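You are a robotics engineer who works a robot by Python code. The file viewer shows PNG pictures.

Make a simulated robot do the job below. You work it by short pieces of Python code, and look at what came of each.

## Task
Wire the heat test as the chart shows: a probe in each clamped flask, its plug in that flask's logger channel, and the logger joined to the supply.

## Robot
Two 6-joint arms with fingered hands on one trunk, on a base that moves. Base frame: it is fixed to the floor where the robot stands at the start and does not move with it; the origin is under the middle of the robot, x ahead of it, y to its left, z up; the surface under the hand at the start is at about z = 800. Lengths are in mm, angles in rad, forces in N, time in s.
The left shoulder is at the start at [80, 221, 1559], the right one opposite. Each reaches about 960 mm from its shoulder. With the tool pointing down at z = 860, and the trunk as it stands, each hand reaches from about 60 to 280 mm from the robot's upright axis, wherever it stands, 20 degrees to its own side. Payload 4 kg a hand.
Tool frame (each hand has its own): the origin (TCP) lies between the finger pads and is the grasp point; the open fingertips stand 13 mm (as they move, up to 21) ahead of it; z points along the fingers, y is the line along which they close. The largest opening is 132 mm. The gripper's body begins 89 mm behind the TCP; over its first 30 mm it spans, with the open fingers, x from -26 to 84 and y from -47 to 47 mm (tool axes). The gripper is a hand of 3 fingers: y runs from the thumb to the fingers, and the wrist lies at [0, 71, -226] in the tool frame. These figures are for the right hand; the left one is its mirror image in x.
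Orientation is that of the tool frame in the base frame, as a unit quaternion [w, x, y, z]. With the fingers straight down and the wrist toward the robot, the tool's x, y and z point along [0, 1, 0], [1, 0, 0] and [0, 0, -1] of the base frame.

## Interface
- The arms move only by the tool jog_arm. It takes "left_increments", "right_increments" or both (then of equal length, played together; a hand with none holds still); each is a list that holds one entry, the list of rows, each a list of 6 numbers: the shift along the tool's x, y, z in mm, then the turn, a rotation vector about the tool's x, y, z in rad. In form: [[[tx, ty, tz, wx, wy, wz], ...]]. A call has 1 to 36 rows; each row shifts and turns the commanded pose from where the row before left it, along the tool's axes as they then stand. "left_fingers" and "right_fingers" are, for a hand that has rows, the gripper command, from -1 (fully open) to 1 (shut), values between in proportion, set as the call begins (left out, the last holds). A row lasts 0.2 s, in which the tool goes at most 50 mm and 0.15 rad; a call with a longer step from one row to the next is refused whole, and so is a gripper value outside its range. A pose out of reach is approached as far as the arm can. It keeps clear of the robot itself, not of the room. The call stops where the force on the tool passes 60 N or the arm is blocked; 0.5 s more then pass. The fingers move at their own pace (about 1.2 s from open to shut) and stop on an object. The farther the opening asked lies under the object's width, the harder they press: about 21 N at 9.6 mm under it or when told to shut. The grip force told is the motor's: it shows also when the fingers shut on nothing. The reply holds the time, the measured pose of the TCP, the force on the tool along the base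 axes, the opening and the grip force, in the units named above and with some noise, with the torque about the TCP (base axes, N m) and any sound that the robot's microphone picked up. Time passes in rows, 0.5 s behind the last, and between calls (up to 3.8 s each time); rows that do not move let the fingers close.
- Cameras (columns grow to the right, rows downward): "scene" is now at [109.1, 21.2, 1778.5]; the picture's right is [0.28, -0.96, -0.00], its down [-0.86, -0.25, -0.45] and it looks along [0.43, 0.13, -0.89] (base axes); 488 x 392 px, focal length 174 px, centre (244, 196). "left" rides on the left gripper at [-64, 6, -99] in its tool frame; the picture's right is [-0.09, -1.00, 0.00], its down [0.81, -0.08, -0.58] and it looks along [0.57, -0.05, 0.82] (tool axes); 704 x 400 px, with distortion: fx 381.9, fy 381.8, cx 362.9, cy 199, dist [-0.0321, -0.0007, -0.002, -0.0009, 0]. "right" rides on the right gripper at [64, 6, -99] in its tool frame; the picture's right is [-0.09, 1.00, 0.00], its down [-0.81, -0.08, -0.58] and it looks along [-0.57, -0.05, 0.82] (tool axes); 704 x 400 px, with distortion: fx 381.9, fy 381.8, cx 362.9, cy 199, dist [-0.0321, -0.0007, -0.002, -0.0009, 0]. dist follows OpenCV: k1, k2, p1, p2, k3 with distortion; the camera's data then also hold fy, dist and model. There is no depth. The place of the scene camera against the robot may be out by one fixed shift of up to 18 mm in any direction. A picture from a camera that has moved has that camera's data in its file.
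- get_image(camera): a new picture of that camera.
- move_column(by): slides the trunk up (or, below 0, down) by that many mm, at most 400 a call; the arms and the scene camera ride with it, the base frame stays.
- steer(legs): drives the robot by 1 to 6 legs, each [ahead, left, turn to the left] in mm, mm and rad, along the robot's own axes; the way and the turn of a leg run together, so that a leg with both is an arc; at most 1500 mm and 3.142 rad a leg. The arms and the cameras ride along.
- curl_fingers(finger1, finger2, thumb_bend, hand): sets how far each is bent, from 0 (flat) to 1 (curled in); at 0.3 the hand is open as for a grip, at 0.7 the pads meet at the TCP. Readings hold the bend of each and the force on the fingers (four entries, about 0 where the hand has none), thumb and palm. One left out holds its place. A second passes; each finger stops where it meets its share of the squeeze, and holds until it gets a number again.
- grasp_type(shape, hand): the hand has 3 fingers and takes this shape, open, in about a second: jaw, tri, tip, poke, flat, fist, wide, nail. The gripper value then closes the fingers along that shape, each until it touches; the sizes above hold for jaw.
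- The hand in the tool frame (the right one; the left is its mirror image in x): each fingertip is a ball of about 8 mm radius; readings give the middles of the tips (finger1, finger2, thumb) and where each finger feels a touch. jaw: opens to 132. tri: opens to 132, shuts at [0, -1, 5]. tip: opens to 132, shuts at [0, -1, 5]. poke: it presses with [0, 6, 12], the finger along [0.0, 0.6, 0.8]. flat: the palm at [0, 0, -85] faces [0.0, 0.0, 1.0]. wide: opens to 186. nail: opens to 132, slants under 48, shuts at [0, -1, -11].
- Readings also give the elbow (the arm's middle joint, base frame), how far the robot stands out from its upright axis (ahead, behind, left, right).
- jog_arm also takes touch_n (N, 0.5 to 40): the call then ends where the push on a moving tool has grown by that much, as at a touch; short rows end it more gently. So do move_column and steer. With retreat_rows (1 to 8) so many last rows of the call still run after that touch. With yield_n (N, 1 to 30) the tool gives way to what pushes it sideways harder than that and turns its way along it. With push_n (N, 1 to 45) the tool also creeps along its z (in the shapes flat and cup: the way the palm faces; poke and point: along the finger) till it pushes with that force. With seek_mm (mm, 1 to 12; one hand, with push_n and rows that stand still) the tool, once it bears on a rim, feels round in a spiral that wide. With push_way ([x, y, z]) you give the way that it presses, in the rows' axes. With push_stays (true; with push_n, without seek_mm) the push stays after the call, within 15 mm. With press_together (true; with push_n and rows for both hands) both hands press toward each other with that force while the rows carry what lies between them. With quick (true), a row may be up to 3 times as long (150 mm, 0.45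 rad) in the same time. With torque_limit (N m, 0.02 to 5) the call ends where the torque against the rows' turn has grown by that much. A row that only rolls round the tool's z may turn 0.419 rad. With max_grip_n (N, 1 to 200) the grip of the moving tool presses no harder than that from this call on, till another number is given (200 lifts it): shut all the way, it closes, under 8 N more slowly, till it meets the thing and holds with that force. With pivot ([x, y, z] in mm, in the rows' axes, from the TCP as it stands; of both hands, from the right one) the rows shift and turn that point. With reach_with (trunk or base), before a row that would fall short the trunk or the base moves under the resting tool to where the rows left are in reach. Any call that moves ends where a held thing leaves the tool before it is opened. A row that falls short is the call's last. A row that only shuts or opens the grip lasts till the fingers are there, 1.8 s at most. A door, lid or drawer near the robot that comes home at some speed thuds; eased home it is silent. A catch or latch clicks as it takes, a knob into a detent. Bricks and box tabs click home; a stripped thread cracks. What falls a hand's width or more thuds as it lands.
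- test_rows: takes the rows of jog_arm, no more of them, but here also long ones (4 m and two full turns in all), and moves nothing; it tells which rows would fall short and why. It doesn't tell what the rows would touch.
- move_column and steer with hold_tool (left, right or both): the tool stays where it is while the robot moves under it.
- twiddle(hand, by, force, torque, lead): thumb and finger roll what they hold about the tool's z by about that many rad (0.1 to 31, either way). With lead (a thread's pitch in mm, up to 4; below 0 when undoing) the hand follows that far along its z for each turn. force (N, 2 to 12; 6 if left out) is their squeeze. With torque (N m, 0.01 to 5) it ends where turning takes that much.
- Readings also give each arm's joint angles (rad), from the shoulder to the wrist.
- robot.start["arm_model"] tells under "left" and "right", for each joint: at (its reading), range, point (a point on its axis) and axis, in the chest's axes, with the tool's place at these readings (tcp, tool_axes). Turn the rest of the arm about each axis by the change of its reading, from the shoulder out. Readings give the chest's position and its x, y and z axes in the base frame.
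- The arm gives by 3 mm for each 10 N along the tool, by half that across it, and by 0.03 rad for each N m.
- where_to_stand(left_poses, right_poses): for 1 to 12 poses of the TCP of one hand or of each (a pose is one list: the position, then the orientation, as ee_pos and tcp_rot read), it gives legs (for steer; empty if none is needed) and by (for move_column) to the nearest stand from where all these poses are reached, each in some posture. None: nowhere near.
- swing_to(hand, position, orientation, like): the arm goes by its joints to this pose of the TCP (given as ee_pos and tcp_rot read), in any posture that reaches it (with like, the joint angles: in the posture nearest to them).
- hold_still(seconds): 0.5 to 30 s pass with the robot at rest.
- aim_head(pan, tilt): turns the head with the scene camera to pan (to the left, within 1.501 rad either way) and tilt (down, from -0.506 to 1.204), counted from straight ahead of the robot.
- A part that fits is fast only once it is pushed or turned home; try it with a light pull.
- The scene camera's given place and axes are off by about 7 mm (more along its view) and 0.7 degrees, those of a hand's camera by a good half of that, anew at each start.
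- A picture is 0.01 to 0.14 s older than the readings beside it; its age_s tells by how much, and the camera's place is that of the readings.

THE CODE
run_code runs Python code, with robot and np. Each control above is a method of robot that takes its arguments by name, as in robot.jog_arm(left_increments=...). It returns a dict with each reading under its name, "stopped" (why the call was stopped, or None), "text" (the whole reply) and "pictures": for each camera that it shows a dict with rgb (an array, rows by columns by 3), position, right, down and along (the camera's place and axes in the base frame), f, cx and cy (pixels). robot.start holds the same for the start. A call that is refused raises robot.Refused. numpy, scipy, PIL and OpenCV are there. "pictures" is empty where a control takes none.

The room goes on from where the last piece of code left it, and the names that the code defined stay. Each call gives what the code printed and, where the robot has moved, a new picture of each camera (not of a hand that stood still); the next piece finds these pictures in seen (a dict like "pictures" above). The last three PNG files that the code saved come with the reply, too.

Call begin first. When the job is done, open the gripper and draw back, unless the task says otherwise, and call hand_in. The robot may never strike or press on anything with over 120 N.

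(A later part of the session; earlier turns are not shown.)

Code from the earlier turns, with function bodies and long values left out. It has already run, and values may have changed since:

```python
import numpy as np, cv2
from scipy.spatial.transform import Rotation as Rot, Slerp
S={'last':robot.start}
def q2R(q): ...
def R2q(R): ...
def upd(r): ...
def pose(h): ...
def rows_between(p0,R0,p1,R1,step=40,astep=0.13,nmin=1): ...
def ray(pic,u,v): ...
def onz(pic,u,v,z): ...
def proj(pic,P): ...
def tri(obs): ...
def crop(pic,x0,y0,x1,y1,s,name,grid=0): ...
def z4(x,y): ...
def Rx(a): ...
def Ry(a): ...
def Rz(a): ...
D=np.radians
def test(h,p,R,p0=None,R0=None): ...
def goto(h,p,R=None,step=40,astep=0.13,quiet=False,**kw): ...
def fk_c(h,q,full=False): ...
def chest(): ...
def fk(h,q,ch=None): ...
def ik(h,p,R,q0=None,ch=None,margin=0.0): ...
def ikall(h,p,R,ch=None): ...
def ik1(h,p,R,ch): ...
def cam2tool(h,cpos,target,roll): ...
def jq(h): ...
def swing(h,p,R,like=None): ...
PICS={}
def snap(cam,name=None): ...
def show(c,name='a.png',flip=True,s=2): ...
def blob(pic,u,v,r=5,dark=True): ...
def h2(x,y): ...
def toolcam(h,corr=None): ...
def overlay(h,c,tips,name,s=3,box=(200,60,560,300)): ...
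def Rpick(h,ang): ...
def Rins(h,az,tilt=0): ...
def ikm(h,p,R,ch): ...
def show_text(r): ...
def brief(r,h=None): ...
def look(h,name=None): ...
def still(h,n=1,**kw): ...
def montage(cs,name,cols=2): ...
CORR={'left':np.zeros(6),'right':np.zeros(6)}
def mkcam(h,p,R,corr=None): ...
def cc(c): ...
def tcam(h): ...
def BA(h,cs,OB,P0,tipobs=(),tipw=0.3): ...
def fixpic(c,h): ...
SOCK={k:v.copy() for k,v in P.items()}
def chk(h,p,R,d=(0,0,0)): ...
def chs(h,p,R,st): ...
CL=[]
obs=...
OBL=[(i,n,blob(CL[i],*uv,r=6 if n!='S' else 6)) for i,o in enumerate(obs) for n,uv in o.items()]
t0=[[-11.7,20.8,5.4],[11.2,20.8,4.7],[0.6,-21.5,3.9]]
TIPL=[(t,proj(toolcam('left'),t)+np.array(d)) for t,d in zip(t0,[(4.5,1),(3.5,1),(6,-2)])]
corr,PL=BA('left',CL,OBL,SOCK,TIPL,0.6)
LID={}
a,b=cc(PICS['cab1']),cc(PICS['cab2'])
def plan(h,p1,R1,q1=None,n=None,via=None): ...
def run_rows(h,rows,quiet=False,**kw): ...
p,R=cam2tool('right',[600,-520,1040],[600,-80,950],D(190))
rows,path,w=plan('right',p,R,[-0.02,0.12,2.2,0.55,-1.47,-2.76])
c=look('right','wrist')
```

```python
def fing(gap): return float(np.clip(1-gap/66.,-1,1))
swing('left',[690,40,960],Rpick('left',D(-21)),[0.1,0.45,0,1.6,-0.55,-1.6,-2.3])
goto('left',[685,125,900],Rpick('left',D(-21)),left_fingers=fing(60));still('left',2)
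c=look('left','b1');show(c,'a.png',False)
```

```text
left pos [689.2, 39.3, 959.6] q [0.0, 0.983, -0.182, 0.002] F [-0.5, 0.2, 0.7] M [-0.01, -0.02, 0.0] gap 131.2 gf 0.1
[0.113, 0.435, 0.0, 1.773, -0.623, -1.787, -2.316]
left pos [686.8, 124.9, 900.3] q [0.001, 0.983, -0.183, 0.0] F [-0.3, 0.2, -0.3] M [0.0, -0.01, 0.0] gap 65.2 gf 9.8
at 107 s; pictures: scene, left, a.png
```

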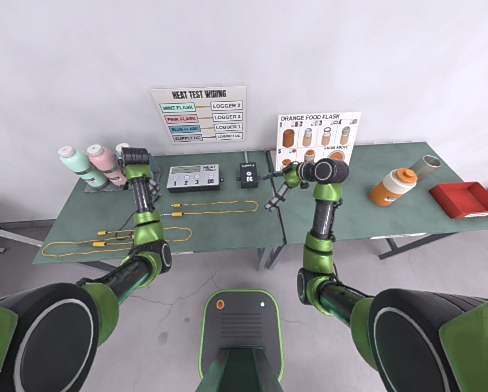

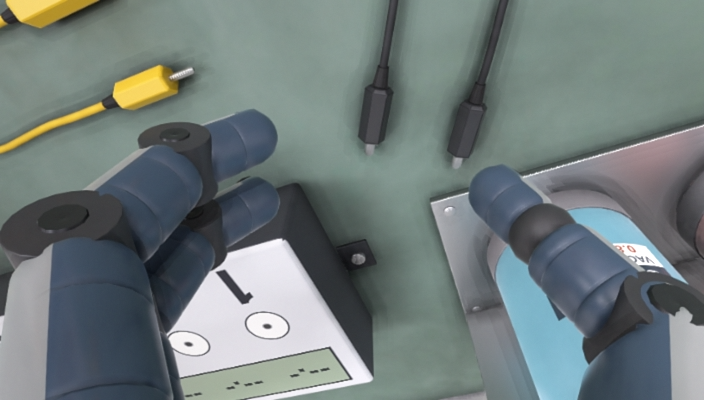

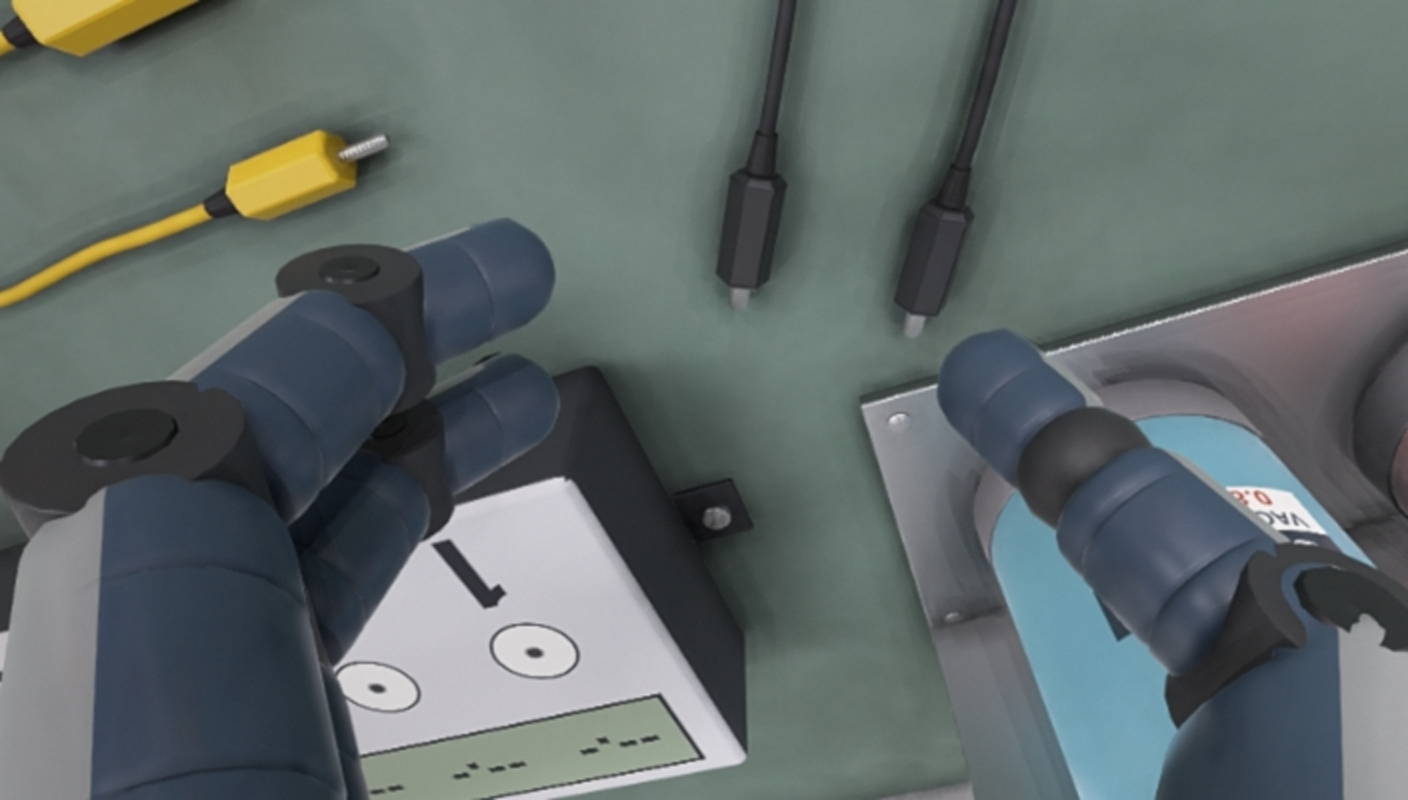

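```python
goto('left',[694,124,845],Rpick('left',D(-21)),left_fingers=fing(36));still('left',2)
c2=look('left','b2')
crop(PICS['b1'],330,50,500,190,6,'a.png',10);crop(c2,280,60,520,260,5,'b.png',10)
```

```text
left pos [692.6, 124.7, 845.7] q [0.001, 0.983, -0.183, -0.001] F [0.2, 0.1, 0.1] M [-0.03, -0.01, 0.02] gap 41.8 gf 2.4
at 109 s; pictures: scene, left, a.png, b.png
```

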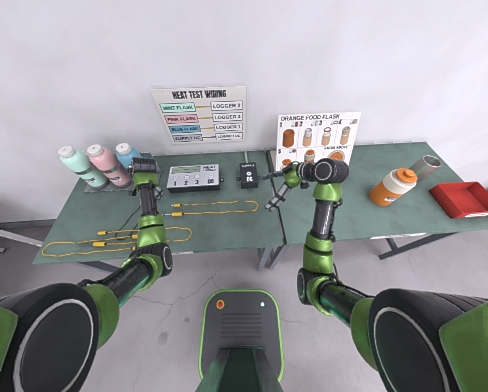

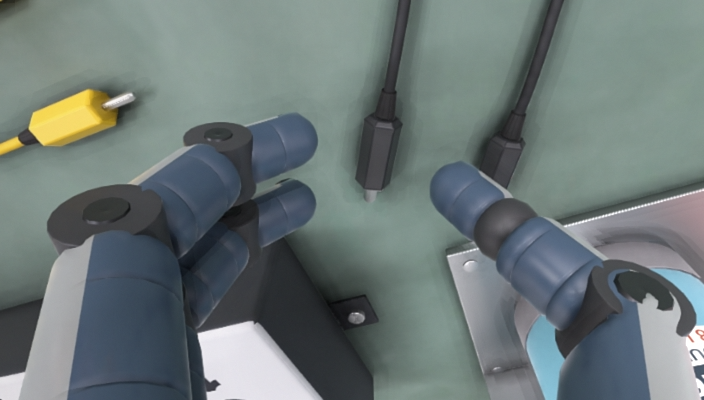

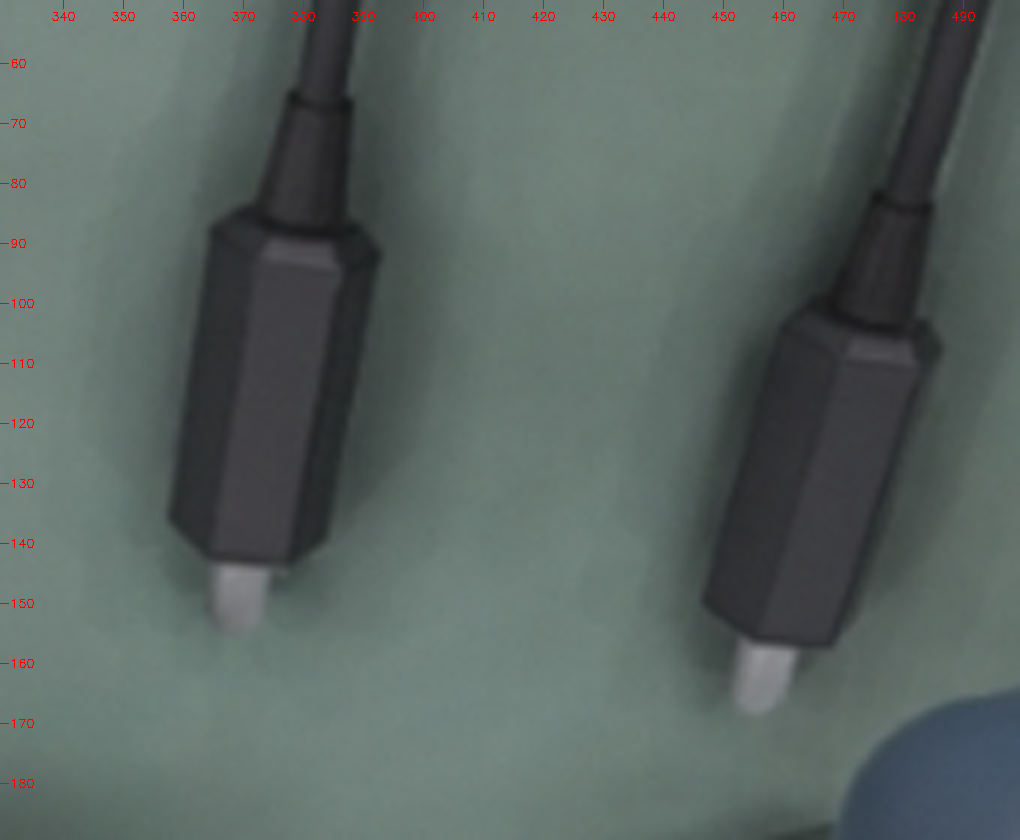

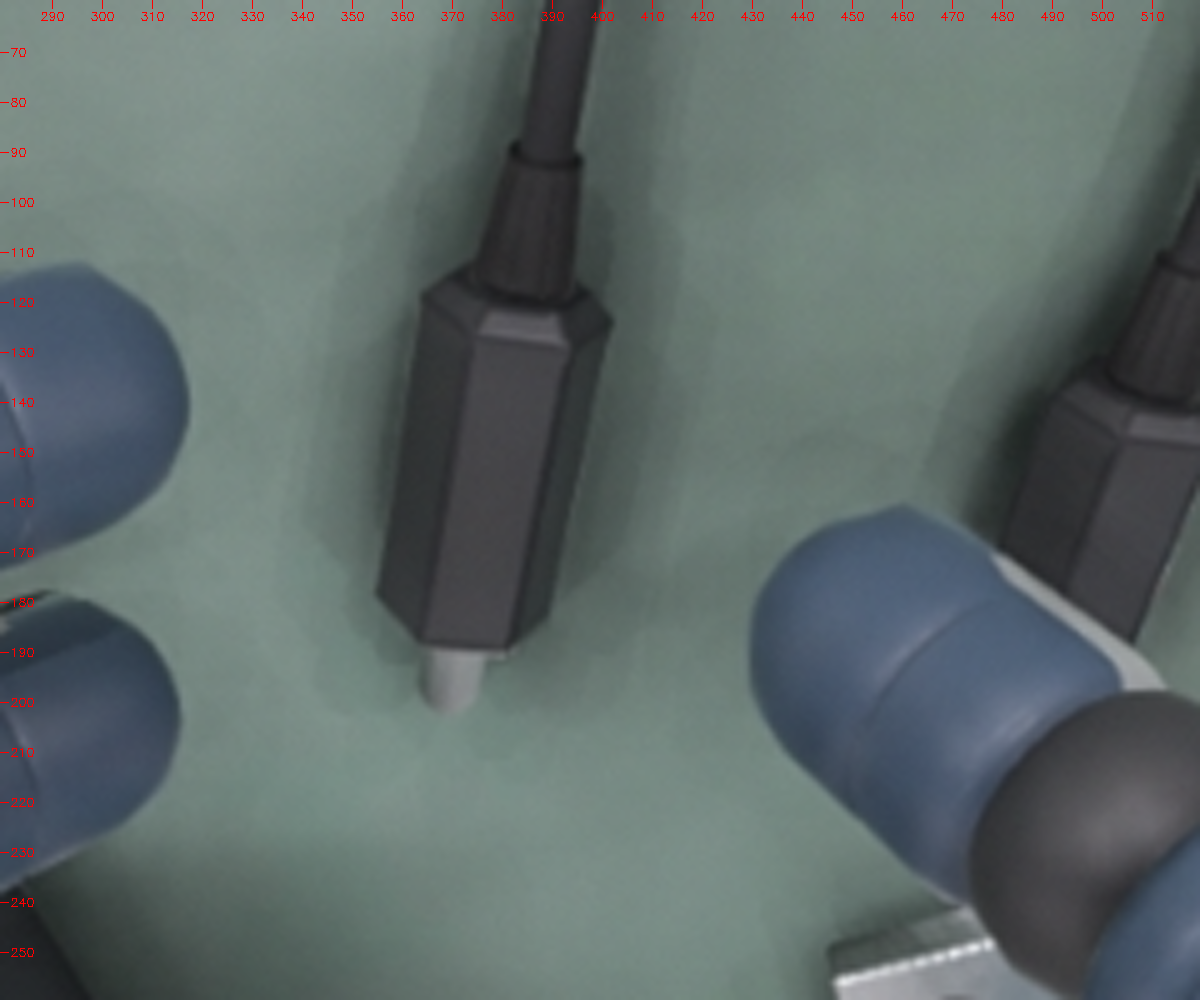

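```python
a,b=cc(PICS['b1']),cc(PICS['b2'])
pts=[('backL',(364.3,88),(364,119.3)),('backR',(392.7,91.7),(402,124)),('frontL',(357.5,135.8),(355,178.3)),('frontR',(384,139.3),(389,183.5)),('topbackL',(371.7,93.5),(374,127)),('topbackR',(386,94.7),(393.5,129)),('topfront',(371,143.3),(372.5,189)),('tip',(368.7,154),(369,201)),('boot',(382.8,65.7),(388.7,90.5))]
for n,p1,p2 in pts: print(n,tri([(a,*p1),(b,*p2)]),onz(b,*p2,810))
print('screw',tri([(a,449,210.5),(b,471,266)]))
```

```text
backL (array([679.7, 126.5, 830.5]), [0.2, 0.2]) [688.086 124.014 810.   ]
backR (array([686.2, 137.8, 826.4]), [0.4, 0.4]) [693.684 137.105 810.   ]
frontL (array([705.3, 115.9, 821. ]), [0.2, 0.2]) [711.708 113.604 810.   ]
frontR (array([710. , 128. , 822.5]), [0.5, 0.5]) [717.887 126.331 810.   ]
topbackL (array([682.7, 129. , 831.3]), [0.2, 0.2]) [692.042 126.781 810.   ]
topbackR (array([684.9, 134.8, 831.3]), [0.3, 0.3]) [694.792 133.605 810.   ]
topfront (array([709.3, 121.6, 824.7]), [0.3, 0.3]) [718.669 119.115 810.   ]
tip (array([716.4, 118.4, 821.4]), [0.4, 0.4]) [724.155 116.122 810.   ]
boot (array([671.5, 136.5, 834.1]), [0.5, 0.5]) [680.006 135.323 810.   ]
screw (array([768.2, 153.3, 816. ]), [0.4, 0.4])
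at 109 s; pictures: none, as the robot has not moved
```

```python
def down(h,d,step=1.5,touch=2.0,dirv=(0,0,-1),**kw):
    p,R=pose(h);n=int(np.ceil(d/step));v=R.T@np.array(dirv,float)*d/n
    r=upd(robot.jog_arm(**{h+'_increments':[[[float(x) for x in v]+[0,0,0]]*n]},touch_n=touch,**kw));brief(r,h);return r
def mpose(h,n=6):
    ps=[];Rs=[]
    for i in range(n):
        r=upd(robot.get_image(camera=h));ps.append(r[h+'_ee_pos']);Rs.append(q2R(r[h+'_tcp_rot']))
    return np.mean(ps,0),Rot.from_matrix(Rs).mean().as_matrix(),np.std(ps,0)
goto('left',[695,128.7,830],Rpick('left',D(-24)),left_fingers=fing(26))
r=down('left',20,step=1.0,touch=2)
r=still('left',3);brief(r,'left');print(r['left_fingertips'],r['left_finger forces'])
print(mpose('left'))
c=look('left','b3');crop(c,250,60,520,300,4,'a.png',10)
```

```text
left pos [695.6, 129.1, 829.1] q [-0.002, 0.979, -0.204, -0.003] F [0.7, -0.1, 0.1] M [-0.02, 0.01, 0.0] gap 24.9 gf 0.0
left pos [695.3, 128.5, 815.0] q [-0.002, 0.979, -0.204, -0.003] F [0.1, -0.2, 0.7] M [-0.02, 0.0, 0.01] gap 25.9 gf 0.0
STOPPED stopped in row 18 (left hand): the force on the tool changed by as much as was asked; the commanded pose now lies on the row's line, as far along as the tool got
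stopped in row 18 (left hand): the force on the tool changed by as much as was asked; the commanded pose now lies on the row's line, as far along as the tool got
left pos [695.2, 128.5, 815.0] q [-0.002, 0.979, -0.204, -0.003] F [0.7, -0.3, 0.1] M [0.0, 0.02, -0.01] gap 26.2 gf 0.1
[[-11.1, 21.9, 3.7], [12.4, 21.2, 5.0], [0.2, -23.0, 3.7]] [0.2, 0.0, 0.0, 0.1, 0.1, 0.0]
Traceback (most recent call last):
  File "code39", line 13, in <module>
    print(mpose('left'))
          ~~~~~^^^^^^^^
  File "code39", line 8, in mpose
    r=upd(robot.get_image(camera=h));ps.append(r[h+'_ee_pos']);Rs.append(q2R(r[h+'_tcp_rot']))
                                               ~^^^^^^^^^^^^^
KeyError: 'left_ee_pos'
at 115 s; pictures: scene, left
```

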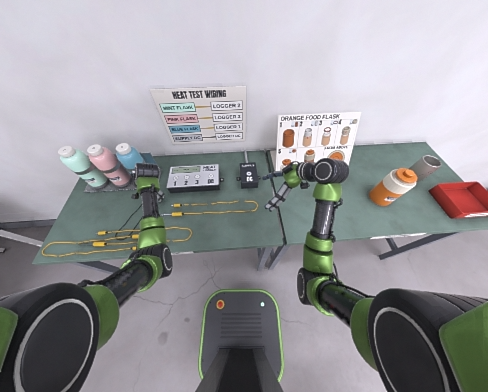

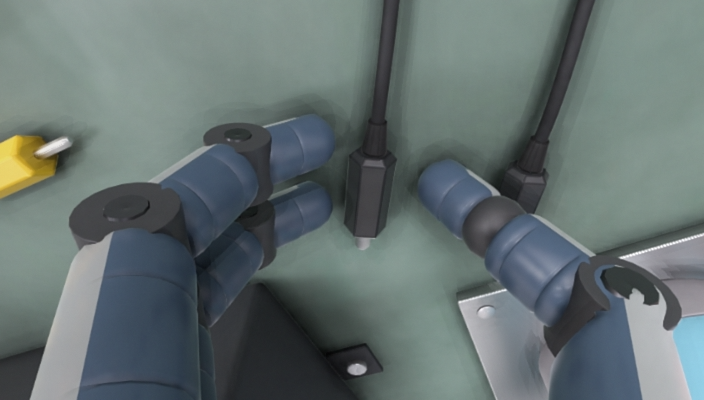

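```python
c=look('left','b3');crop(c,290,80,470,270,6,'a.png',10)
```

```text
at 115 s; pictures: a.png
```

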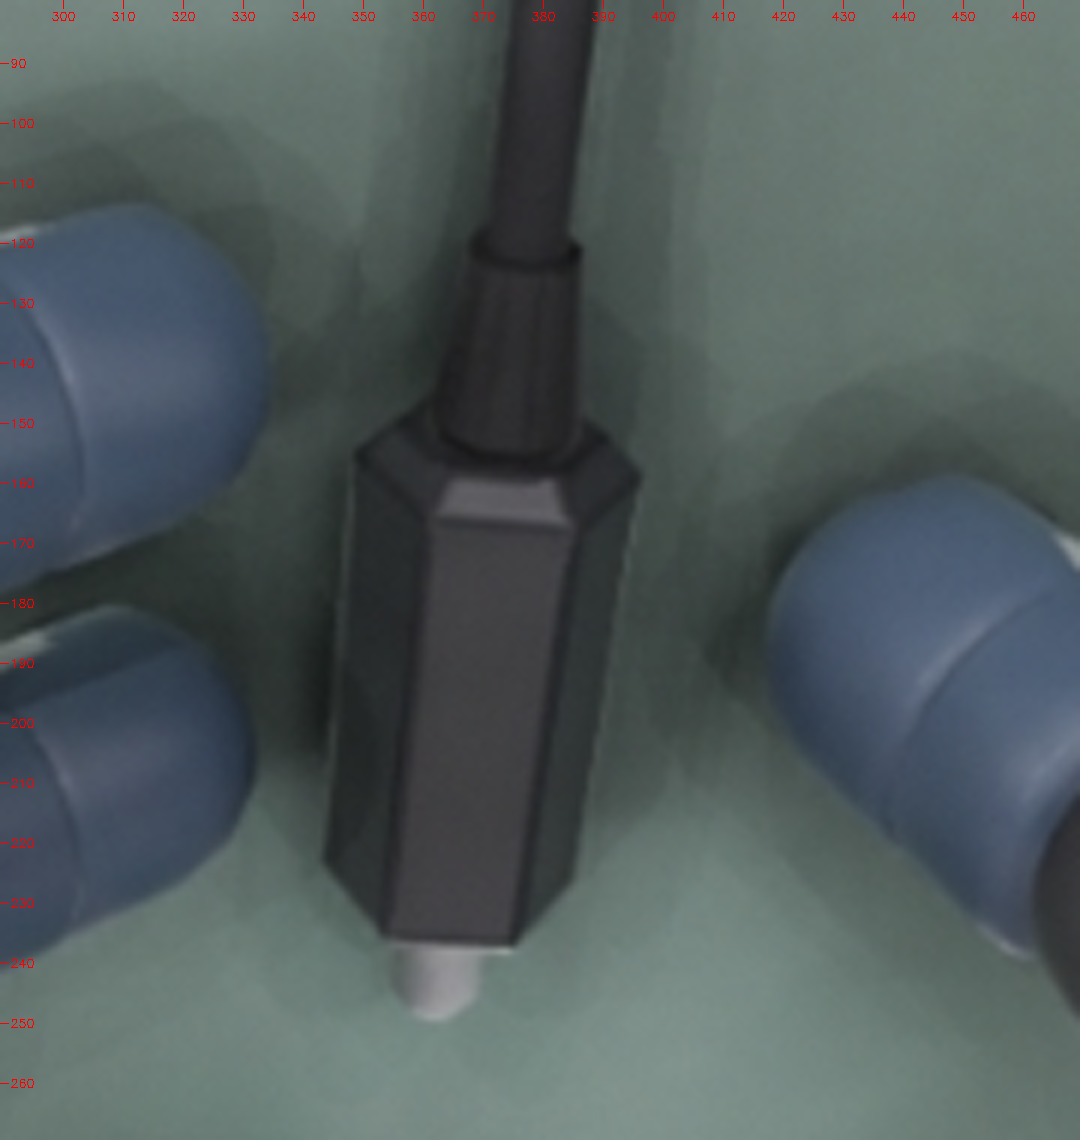

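```python
a,b,c3=cc(PICS['b1']),cc(PICS['b2']),cc(PICS['b3'])
p3={'backL':(349,155),'backR':(396,158.5),'frontL':(343.5,222.7),'frontR':(385,226),'topbackL':(361.7,166),'topbackR':(385,167.3),'topfront':(364.5,236.5),'tip':(362,247),'boot':(377.2,121)}
for n,p1,p2 in pts: print(n,tri([(a,*p1),(b,*p2),(c3,*p3[n])]),onz(tcam('left'),*p3[n],7),onz(tcam('left'),*p3[n],4))
print('screw',tri([(a,449,210.5),(b,471,266),(c3,486,312)]))
```

```text
backL (array([685.7, 124.7, 813.3]), [0.5, 1.0, 0.7]) [-6.798  8.572  7.   ] [-8.433  8.595  4.   ]
backR (array([691.6, 137.3, 812.3]), [0.7, 1.0, 0.7]) [-6.928 -5.916  7.   ] [-8.559 -5.472  4.   ]
frontL (array([710.3, 114. , 810.7]), [0.5, 0.9, 0.7]) [19.785  8.587  7.   ] [17.378  8.609  4.   ]
frontR (array([716.2, 126.8, 810.6]), [0.8, 1.1, 0.8]) [19.911 -5.889  7.   ] [17.5   -5.446  4.   ]
topbackL (array([687.8, 127.8, 817.6]), [0.5, 0.9, 0.5]) [-3.298  4.356  7.   ] [-5.035  4.501  4.   ]
topbackR (array([689.9, 134.1, 818.3]), [0.6, 0.9, 0.7]) [-3.509 -2.934  7.   ] [-5.239 -2.577  4.   ]
topfront (array([713.8, 120.3, 816.1]), [0.6, 0.8, 0.7]) [25.354  0.763  7.   ] [22.785  1.012  4.   ]
tip (array([722. , 116.7, 811.4]), [0.7, 1.0, 0.8]) [30.429  1.193  7.   ] [27.713  1.43   4.   ]
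boot (array([676.8, 135.9, 816.7]), [0.7, 0.9, 0.6]) [-18.653   1.24    7.   ] [-19.944   1.476   4.   ]
screw (array([774.1, 153.5, 809.2]), [0.8, 1.0, 1.0])
at 115 s; pictures: none, as the robot has not moved
```

```python
def jog(h,rows,quiet=False,**kw):
    r=upd(robot.jog_arm(**{h+'_increments':[[[float(x) for x in w] for w in rows]]},**kw))
    if not quiet: brief(r,h)
    return r
def tips(h): r=S['last'];print('tips',r[h+'_fingertips'],'ff',r[h+'_finger forces'],'gap',r[h+'_finger_gap'],'gf',r[h+'_gripper_force'])
jog('left',[[0,0,-1,0,0,0],[-2.5,1.9,0,0,0,0],[0,0,1,0,0,0]],left_fingers=fing(20));tips('left')
jog('left',[[0]*6]*3,left_fingers=1,max_grip_n=8);tips('left')
print(S['last']['text'])
c=look('left','b4');crop(c,290,80,470,270,5,'a.png',10)
```

```text
left pos [690.9, 128.2, 815.1] q [-0.002, 0.979, -0.204, -0.002] F [0.1, -0.7, 2.2] M [-0.05, -0.01, 0.0] gap 20.4 gf 0.0
tips [[-11.5, 17.7, 5.0], [12.3, 17.4, 5.6], [0.7, -19.0, 3.9]] ff [0.0, 1.2, 0.0, 0.1, 0.5, 0.1] gap 20.4 gf 0.0
left pos [690.8, 128.7, 815.0] q [-0.003, 0.979, -0.204, -0.002] F [0.1, 0.9, 2.0] M [-0.05, -0.01, -0.01] gap 8.2 gf 5.2
tips [[-12.2, 11.0, 5.0], [12.0, 12.9, 5.0], [0.1, -11.2, 3.6]] ff [2.2, 4.0, 0.0, 0.0, 5.5, 0.1] gap 8.2 gf 5.2
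time_s: 117.9
left_ee_pos: [690.8, 128.7, 815.0]
left_tcp_rot: [-0.003, 0.979, -0.204, -0.002]
left_ft_force: [0.1, 0.9, 2.0]
left_mean force: [0.15, -0.12, 2.57]
left_moment: [-0.05, -0.01, -0.01]
left_finger_gap: 8.2
left_gripper_force: 5.2
left_shape: jaw
left_bend: [0.68, 0.67, 0.67]
left_finger forces: [2.2, 4.0, 0.0, 0.0, 5.5, 0.1]
left_fingertips: [[-12.2, 11.0, 5.0], [12.0, 12.9, 5.0], [0.1, -11.2, 3.6]]
left_touch: [[-9.6, 4.7, 6.7], [11.4, 7.6, 9.4], [-0.1, -4.8, 6.7]]
left_joint angles: [0.284, 0.356, 0.0, 1.442, -0.538, -1.339, -2.267]
left_elbow: [337.3, -34.0, 1000.4]
right_ee_pos: [598.5, -404.9, 1011.9]
right_tcp_rot: [0.222, -0.651, 0.661, 0.3]
right_ft_force: [0.3, -0.1, 0.5]
right_mean force: [0.01, -0.02, -0.05]
right_moment: [0.03, 0.0, 0.02]
right_finger_gap: 130.9
right_gripper_force: 0.0
right_shape: jaw
right_bend: [0.3, 0.3, 0.3]
right_finger forces: [0.1, 0.1, 0.0, 0.1, 0.0, 0.1]
right_fingertips: [[10.8, 73.7, 5.5], [-11.7, 73.8, 4.8], [0.2, -75.0, 3.9]]
right_joint angles: [0.106, 0.171, 0.0, 2.157, 0.646, -1.63, -2.672]
right_elbow: [272.9, -529.7, 976.3]
left joints allow a turn about the tool's z of: [0.524, -1.222]
trunk travel left (down, up): [-592.0, 248.0]
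robot x, y, heading: [99.1, -298.8, 0.002]
stands out: [640.0, 290.0, 487.0, 315.0]
chest position: [97.1, -300.8, 1339.7]
chest axes: [[1.0, -0.0014, -0.0024], [0.0014, 1.0, -0.0003], [0.0024, 0.0003, 1.0]]
head pan, tilt: [0.0, 1.002]
at 118 s; pictures: scene, left, a.png
```

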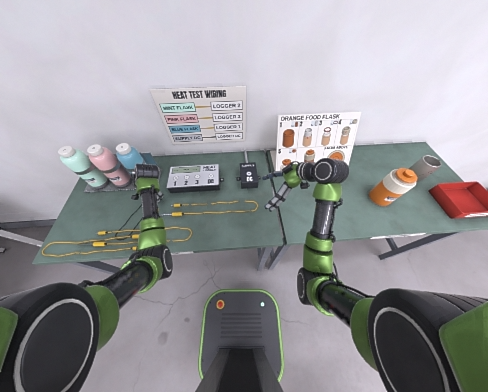

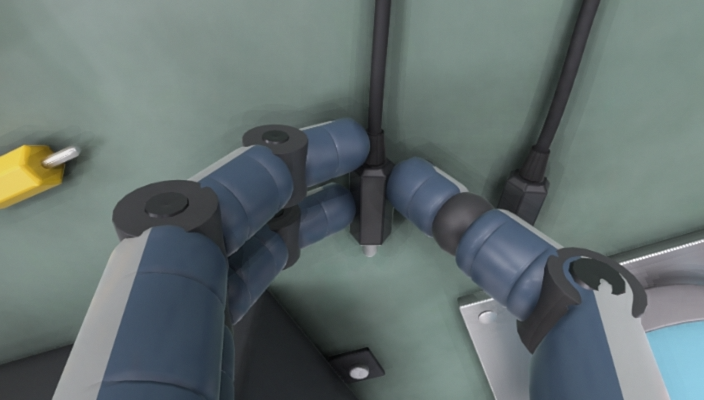

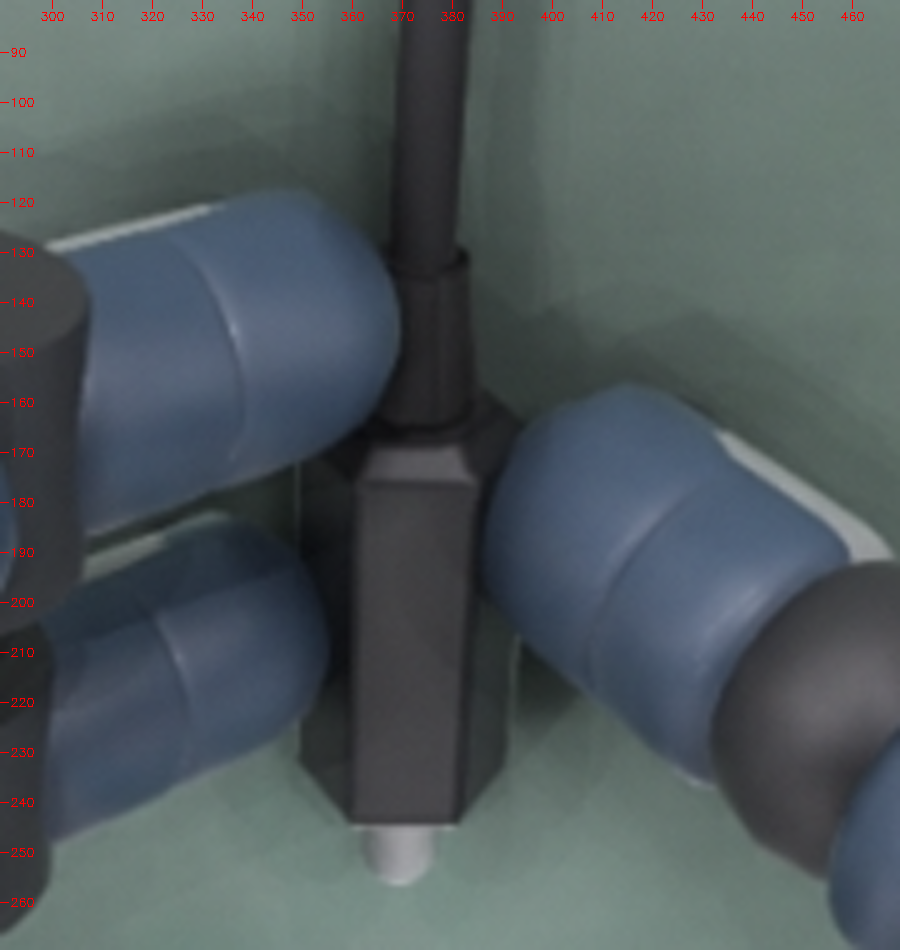

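```python
def tips(h): r=S['last'];print('tips',r[h+'_fingertips'],'ff',r[h+'_finger forces'],'gap',r[h+'_finger_gap'],'gf',r[h+'_gripper_force'],[l for l in r['text'].split('\n') if l.startswith(h+'_touch')])
jog('left',[[0,0,-4,0,0,0]]*2+[[0]*6]*2);tips('left')
c=look('left','b5');crop(c,290,80,470,270,5,'a.png',10)
```

```text
left pos [692.7, 127.5, 822.6] q [-0.002, 0.979, -0.204, -0.002] F [0.2, -1.0, 1.4] M [-0.03, 0.03, -0.01] gap 3.4 gf 5.2
tips [[-11.9, 6.8, 4.1], [12.1, 7.9, 4.0], [-0.2, -7.6, 2.9]] ff [0.5, 0.8, 0.1, 0.0, 1.2, 0.1] gap 3.4 gf 5.2 ['left_touch: [[-9.0, 4.3, 13.3], [9.5, 4.6, 11.9], [0.6, -3.0, 9.3]]']
at 119 s; pictures: scene, left, a.png
```

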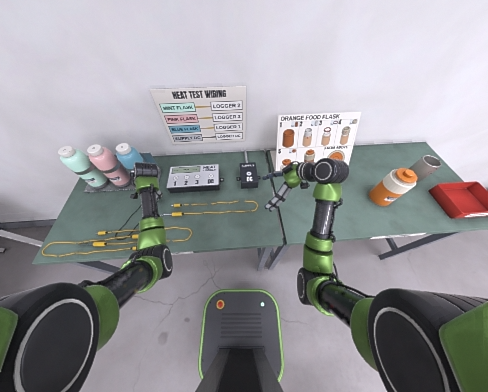

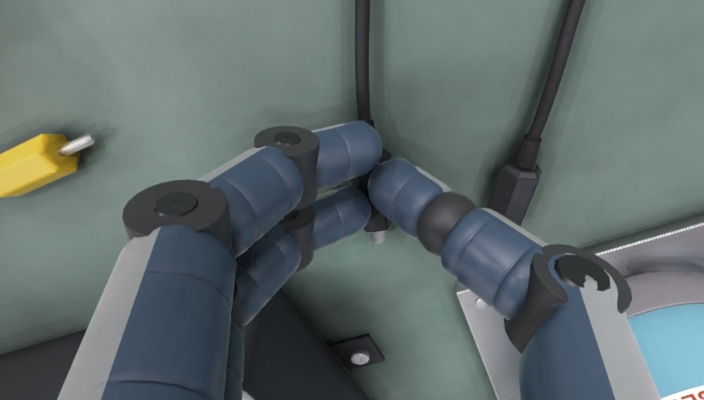

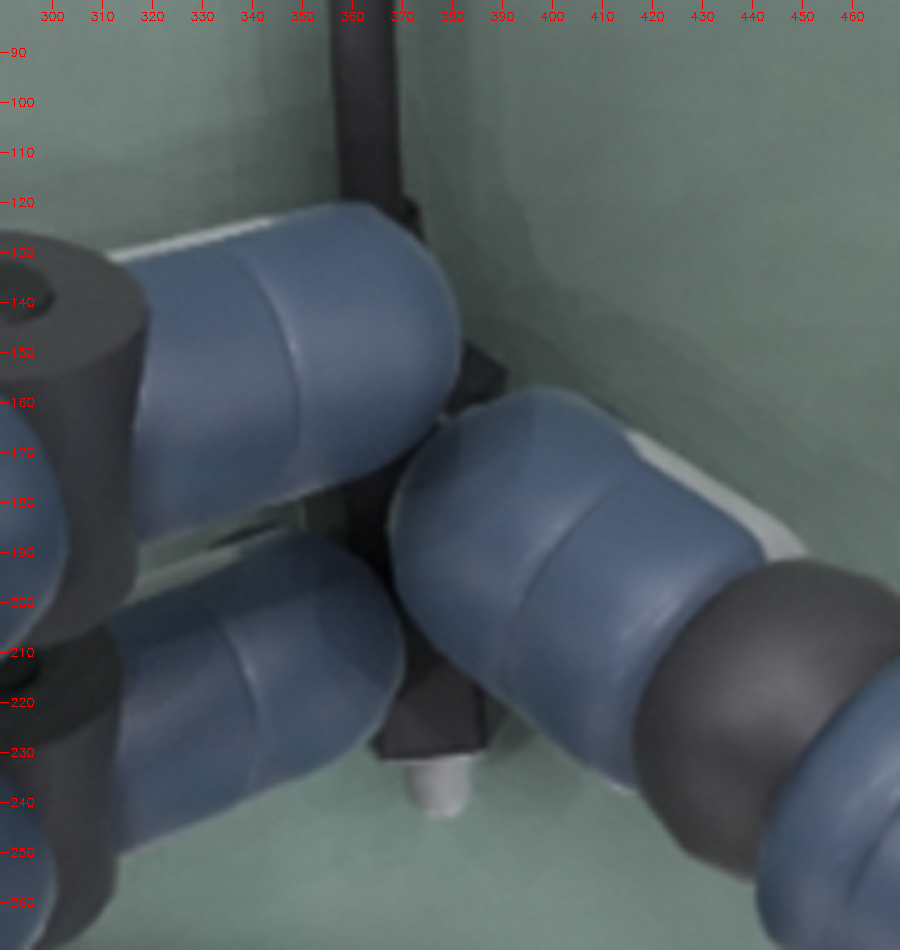

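```python
jog('left',[[0,0,-2,0,0,0]]*3,left_fingers=fing(24),max_grip_n=200)
goto('left',[690,128,905],None)
upd(robot.grasp_type(shape='nail',hand='left'))
jog('left',[[0]*6],left_fingers=fing(26));tips('left')
goto('left',[692,128,825],None);still('left',2)
c=look('left','b6');crop(c,250,40,520,270,4,'a.png',10)
```

```text
left pos [691.6, 128.4, 828.4] q [-0.002, 0.979, -0.204, -0.002] F [0.4, 0.3, -0.5] M [0.07, 0.04, 0.03] gap 24.8 gf 0.1
left pos [691.4, 127.7, 904.1] q [-0.002, 0.979, -0.204, -0.002] F [-1.0, 0.5, -0.5] M [0.0, -0.01, 0.0] gap 24.9 gf 0.1
left pos [691.2, 127.6, 904.0] q [-0.002, 0.979, -0.204, -0.002] F [-0.2, 0.3, 0.5] M [-0.01, 0.0, -0.02] gap 25.7 gf 0.1
tips [[-11.7, 21.2, -10.8], [11.7, 19.9, -10.2], [0.3, -21.7, -11.8]] ff [0.0, 0.1, 0.1, 0.0, 0.0, 0.1] gap 25.7 gf 0.1 []
left pos [690.1, 127.5, 825.1] q [-0.002, 0.979, -0.204, -0.003] F [0.0, 0.2, 0.8] M [0.0, 0.03, 0.03] gap 25.2 gf 0.0
at 126 s; pictures: scene, left, a.png
```

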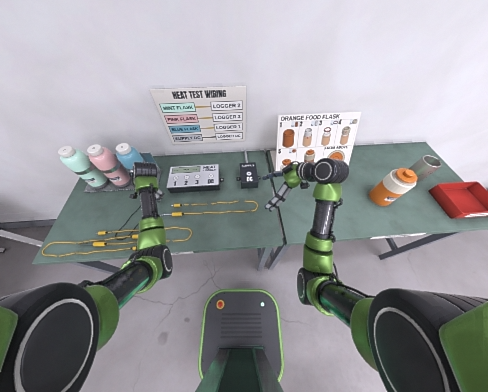

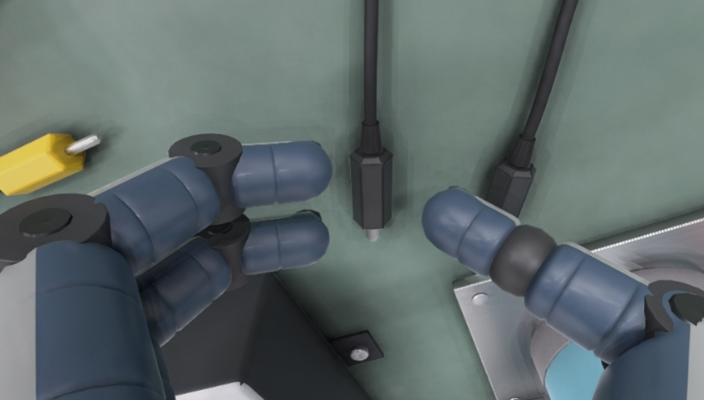

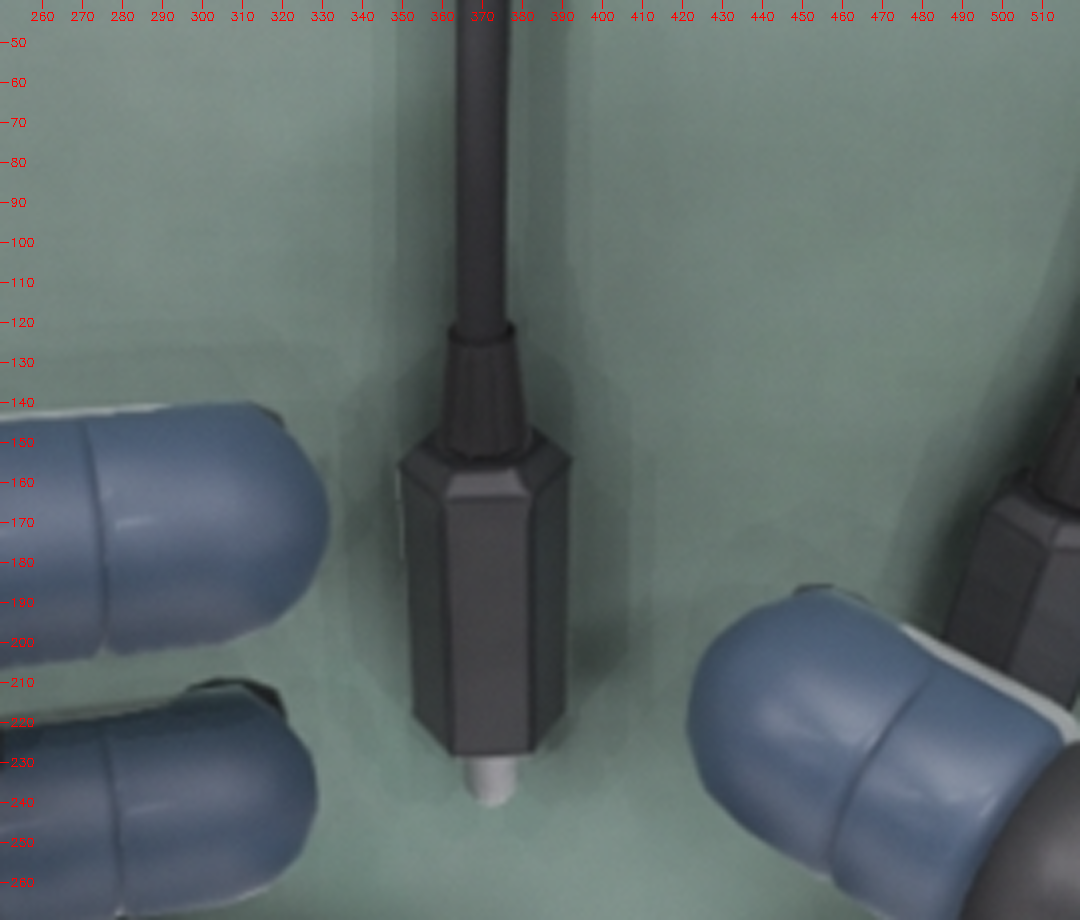

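```python
def body(c,bl,br,fl,fr,z):
    P=[onz(c,*p,z) for p in (bl,br,fl,fr)];B=(P[0]+P[1])/2;F=(P[2]+P[3])/2
    print('back',B,'front',F,'len',np.linalg.norm(F-B).round(1),'w',np.linalg.norm(P[0]-P[1]).round(1),np.linalg.norm(P[2]-P[3]).round(1),'ang',np.degrees(np.arctan2(*(F-B)[[1,0]])).round(1));return B,F
B,F=body(cc(PICS['b6']),(349.5,155.5),(392.3,154.5),(352.5,218),(390.8,217.3),808.5)
d=(F-B)/np.linalg.norm(F-B);g=B+4.5*d
goto('left',[g[0],g[1],812],Rpick('left',D(-21)),left_fingers=fing(23))
down('left',20,step=1,touch=2.5);tips('left')
c=look('left','b7');crop(c,280,100,480,310,5,'a.png',10)
```

```text
back [690.99  128.938 808.5  ] front [716.465 121.12  808.5  ] len 26.6 w 14.5 14.5 ang -17.1
left pos [696.4, 128.6, 812.4] q [0.0, 0.983, -0.185, 0.001] F [-0.4, -0.1, 0.1] M [0.0, 0.01, -0.01] gap 23.5 gf 0.0
left pos [696.9, 127.4, 798.7] q [0.0, 0.983, -0.185, 0.001] F [-0.6, -0.2, 1.0] M [0.01, 0.01, 0.01] gap 23.6 gf 0.0
STOPPED stopped in row 17 (left hand): the force on the tool changed by as much as was asked; the commanded pose now lies on the row's line, as far along as the tool got
stopped in row 17 (left hand): the force on the tool changed by as much as was asked; the commanded pose now lies on the row's line, as far along as the tool got
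tips [[-12.2, 20.1, -10.9], [12.2, 18.9, -10.8], [0.3, -20.8, -11.6]] ff [0.0, 0.0, 0.0, 0.1, 0.9, 0.0] gap 23.6 gf 0.0 ['left_touch: [-, -, [-1.2, -19.4, -1.0]]']
at 131 s; pictures: scene, left, a.png
```

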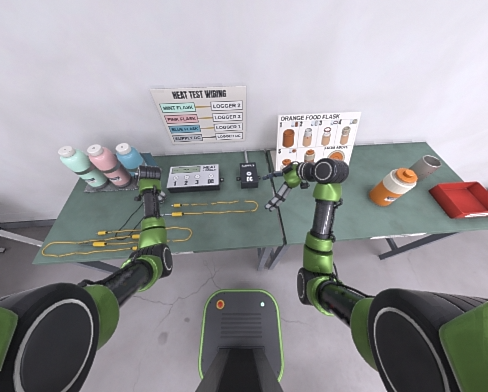

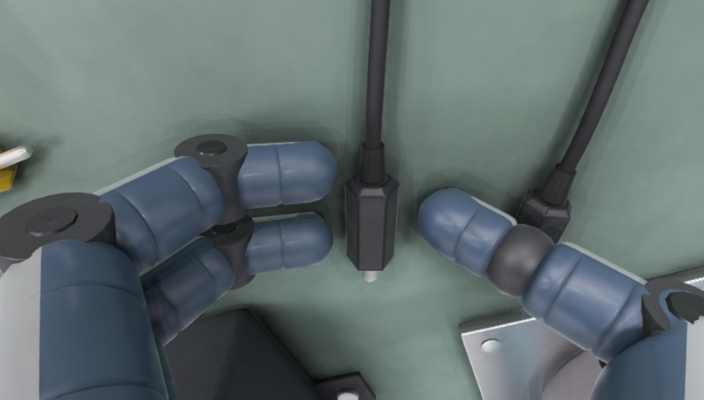

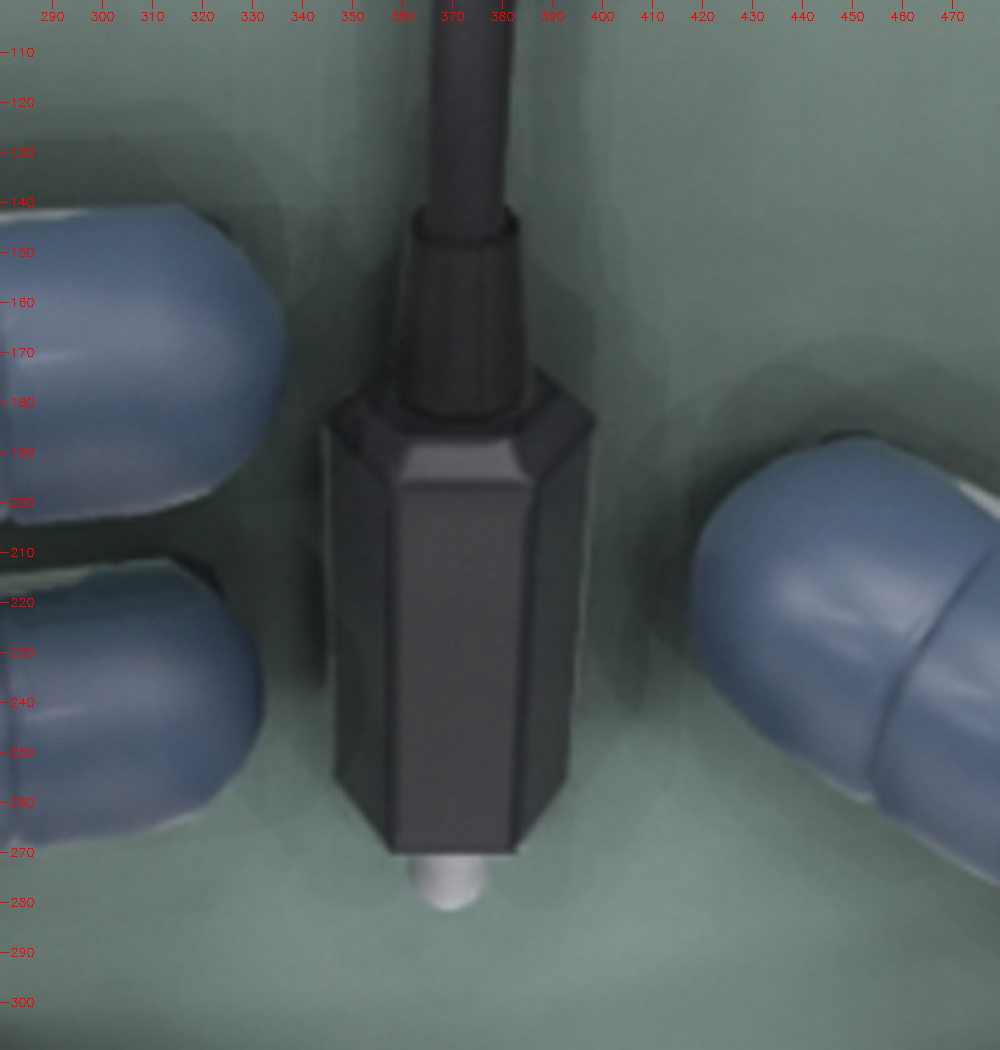

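```python
B,F=body(tcam('left'),(345.3,184),(398.7,183.5),(346.3,254.5),(393,254.7),-7.5)
dx=B[0]+4.5;dy=(B[1]+F[1])/2+0.5;print(dx,dy)
jog('left',[[0,0,-1,0,0,0],[dx,dy,0,0,0,0],[0,0,1,0,0,0]])
jog('left',[[0]*6]*3,push_n=3);tips('left')
jog('left',[[0]*6]*3,push_n=3,left_fingers=1,max_grip_n=5);tips('left')
c=look('left','b8');crop(c,280,100,480,310,5,'a.png',10)
```

```text
back [-6.326  1.715 -7.5  ] front [20.304 -0.374 -7.5  ] len 26.7 w 14.8 14.8 ang -4.5
-1.8263894167055454 1.1703565271345924
left pos [694.3, 127.8, 798.9] q [0.0, 0.983, -0.185, 0.001] F [0.2, -0.1, 0.1] M [0.01, -0.03, 0.02] gap 23.6 gf 0.0
left pos [694.5, 128.3, 798.4] q [-0.001, 0.983, -0.185, 0.001] F [-0.7, 0.7, 2.4] M [0.03, -0.03, 0.02] gap 23.2 gf 0.2
tips [[-12.2, 20.1, -10.9], [12.2, 18.9, -10.8], [-0.3, -20.0, -11.6]] ff [0.0, 0.1, 0.0, 0.0, 3.0, 0.1] gap 23.2 gf 0.2 ['left_touch: [-, -, [-0.9, -19.4, -1.7]]']
left pos [693.2, 127.1, 797.4] q [0.0, 0.983, -0.185, 0.001] F [0.2, -0.3, 2.6] M [0.03, 0.03, -0.02] gap 10.4 gf 4.7
tips [[-11.4, 11.8, -10.4], [12.3, 12.4, -11.0], [0.6, -13.9, -13.0]] ff [1.7, 1.9, 0.0, 0.1, 5.0, 0.0] gap 10.4 gf 4.7 ['left_touch: [[-8.3, 7.2, -9.7], [10.8, 6.2, -9.4], [-0.4, -8.3, -6.9]]']
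at 135 s; pictures: scene, left, a.png
```

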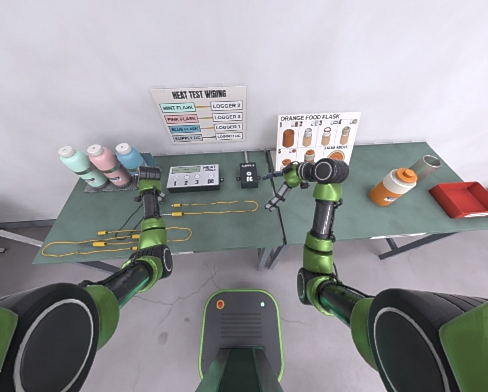

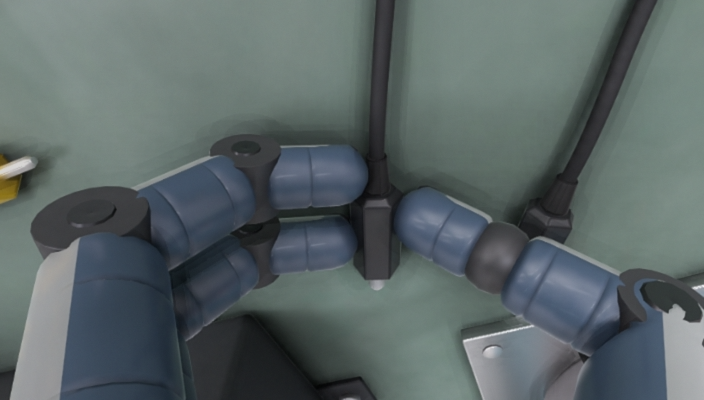

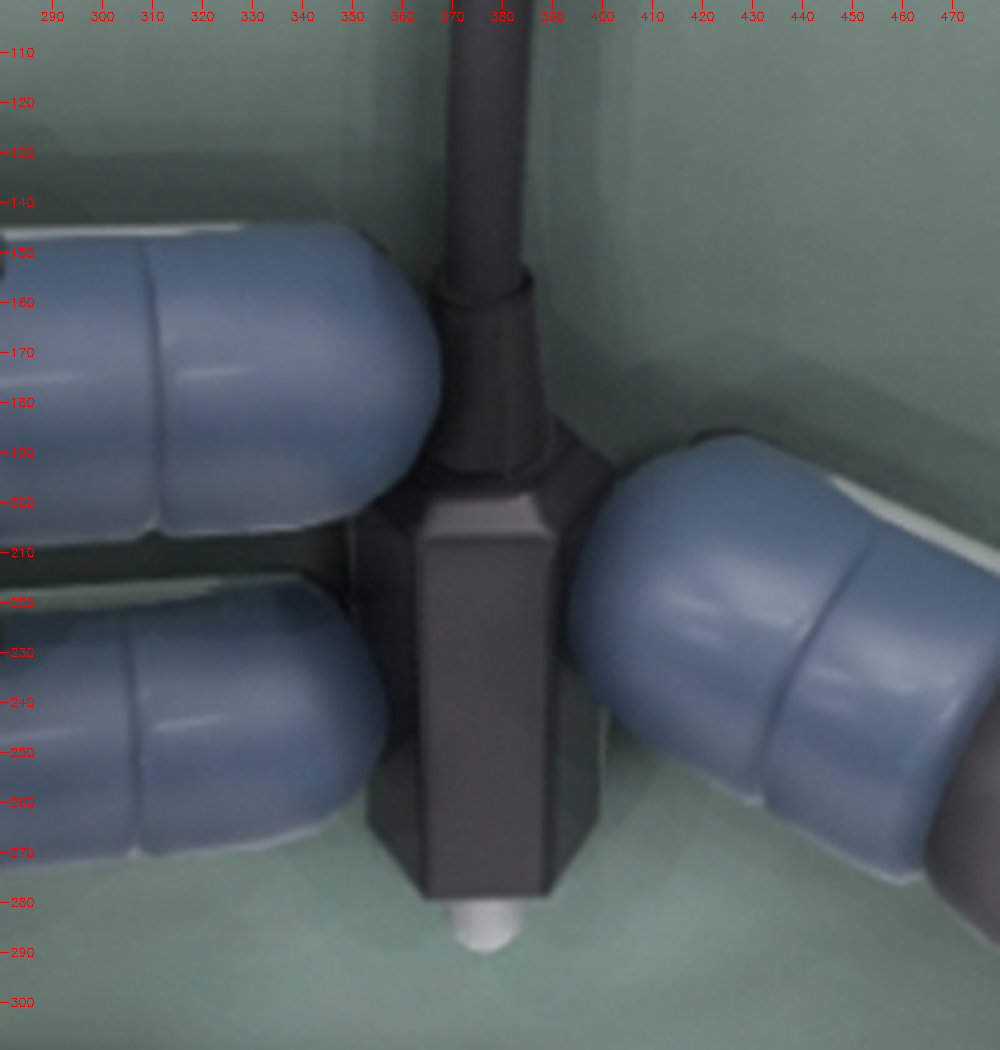

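```python
jog('left',[[0,0,-4,0,0,0]]*2+[[0]*6]*2);tips('left')
c=look('left','b9');crop(c,280,100,480,310,5,'a.png',10)
```

```text
left pos [694.6, 128.3, 804.7] q [0.0, 0.983, -0.185, 0.001] F [-0.4, 0.6, -0.4] M [0.0, 0.0, 0.03] gap 8.0 gf 5.1
tips [[-11.7, 10.1, -12.4], [12.3, 10.8, -11.8], [0.9, -11.7, -13.1]] ff [0.5, 1.9, 0.0, 0.0, 1.9, 0.0] gap 8.0 gf 5.1 ['left_touch: [[-11.0, 4.4, -6.4], [7.7, 4.8, -4.5], [1.6, -6.4, -9.2]]']
at 136 s; pictures: scene, left, a.png
```

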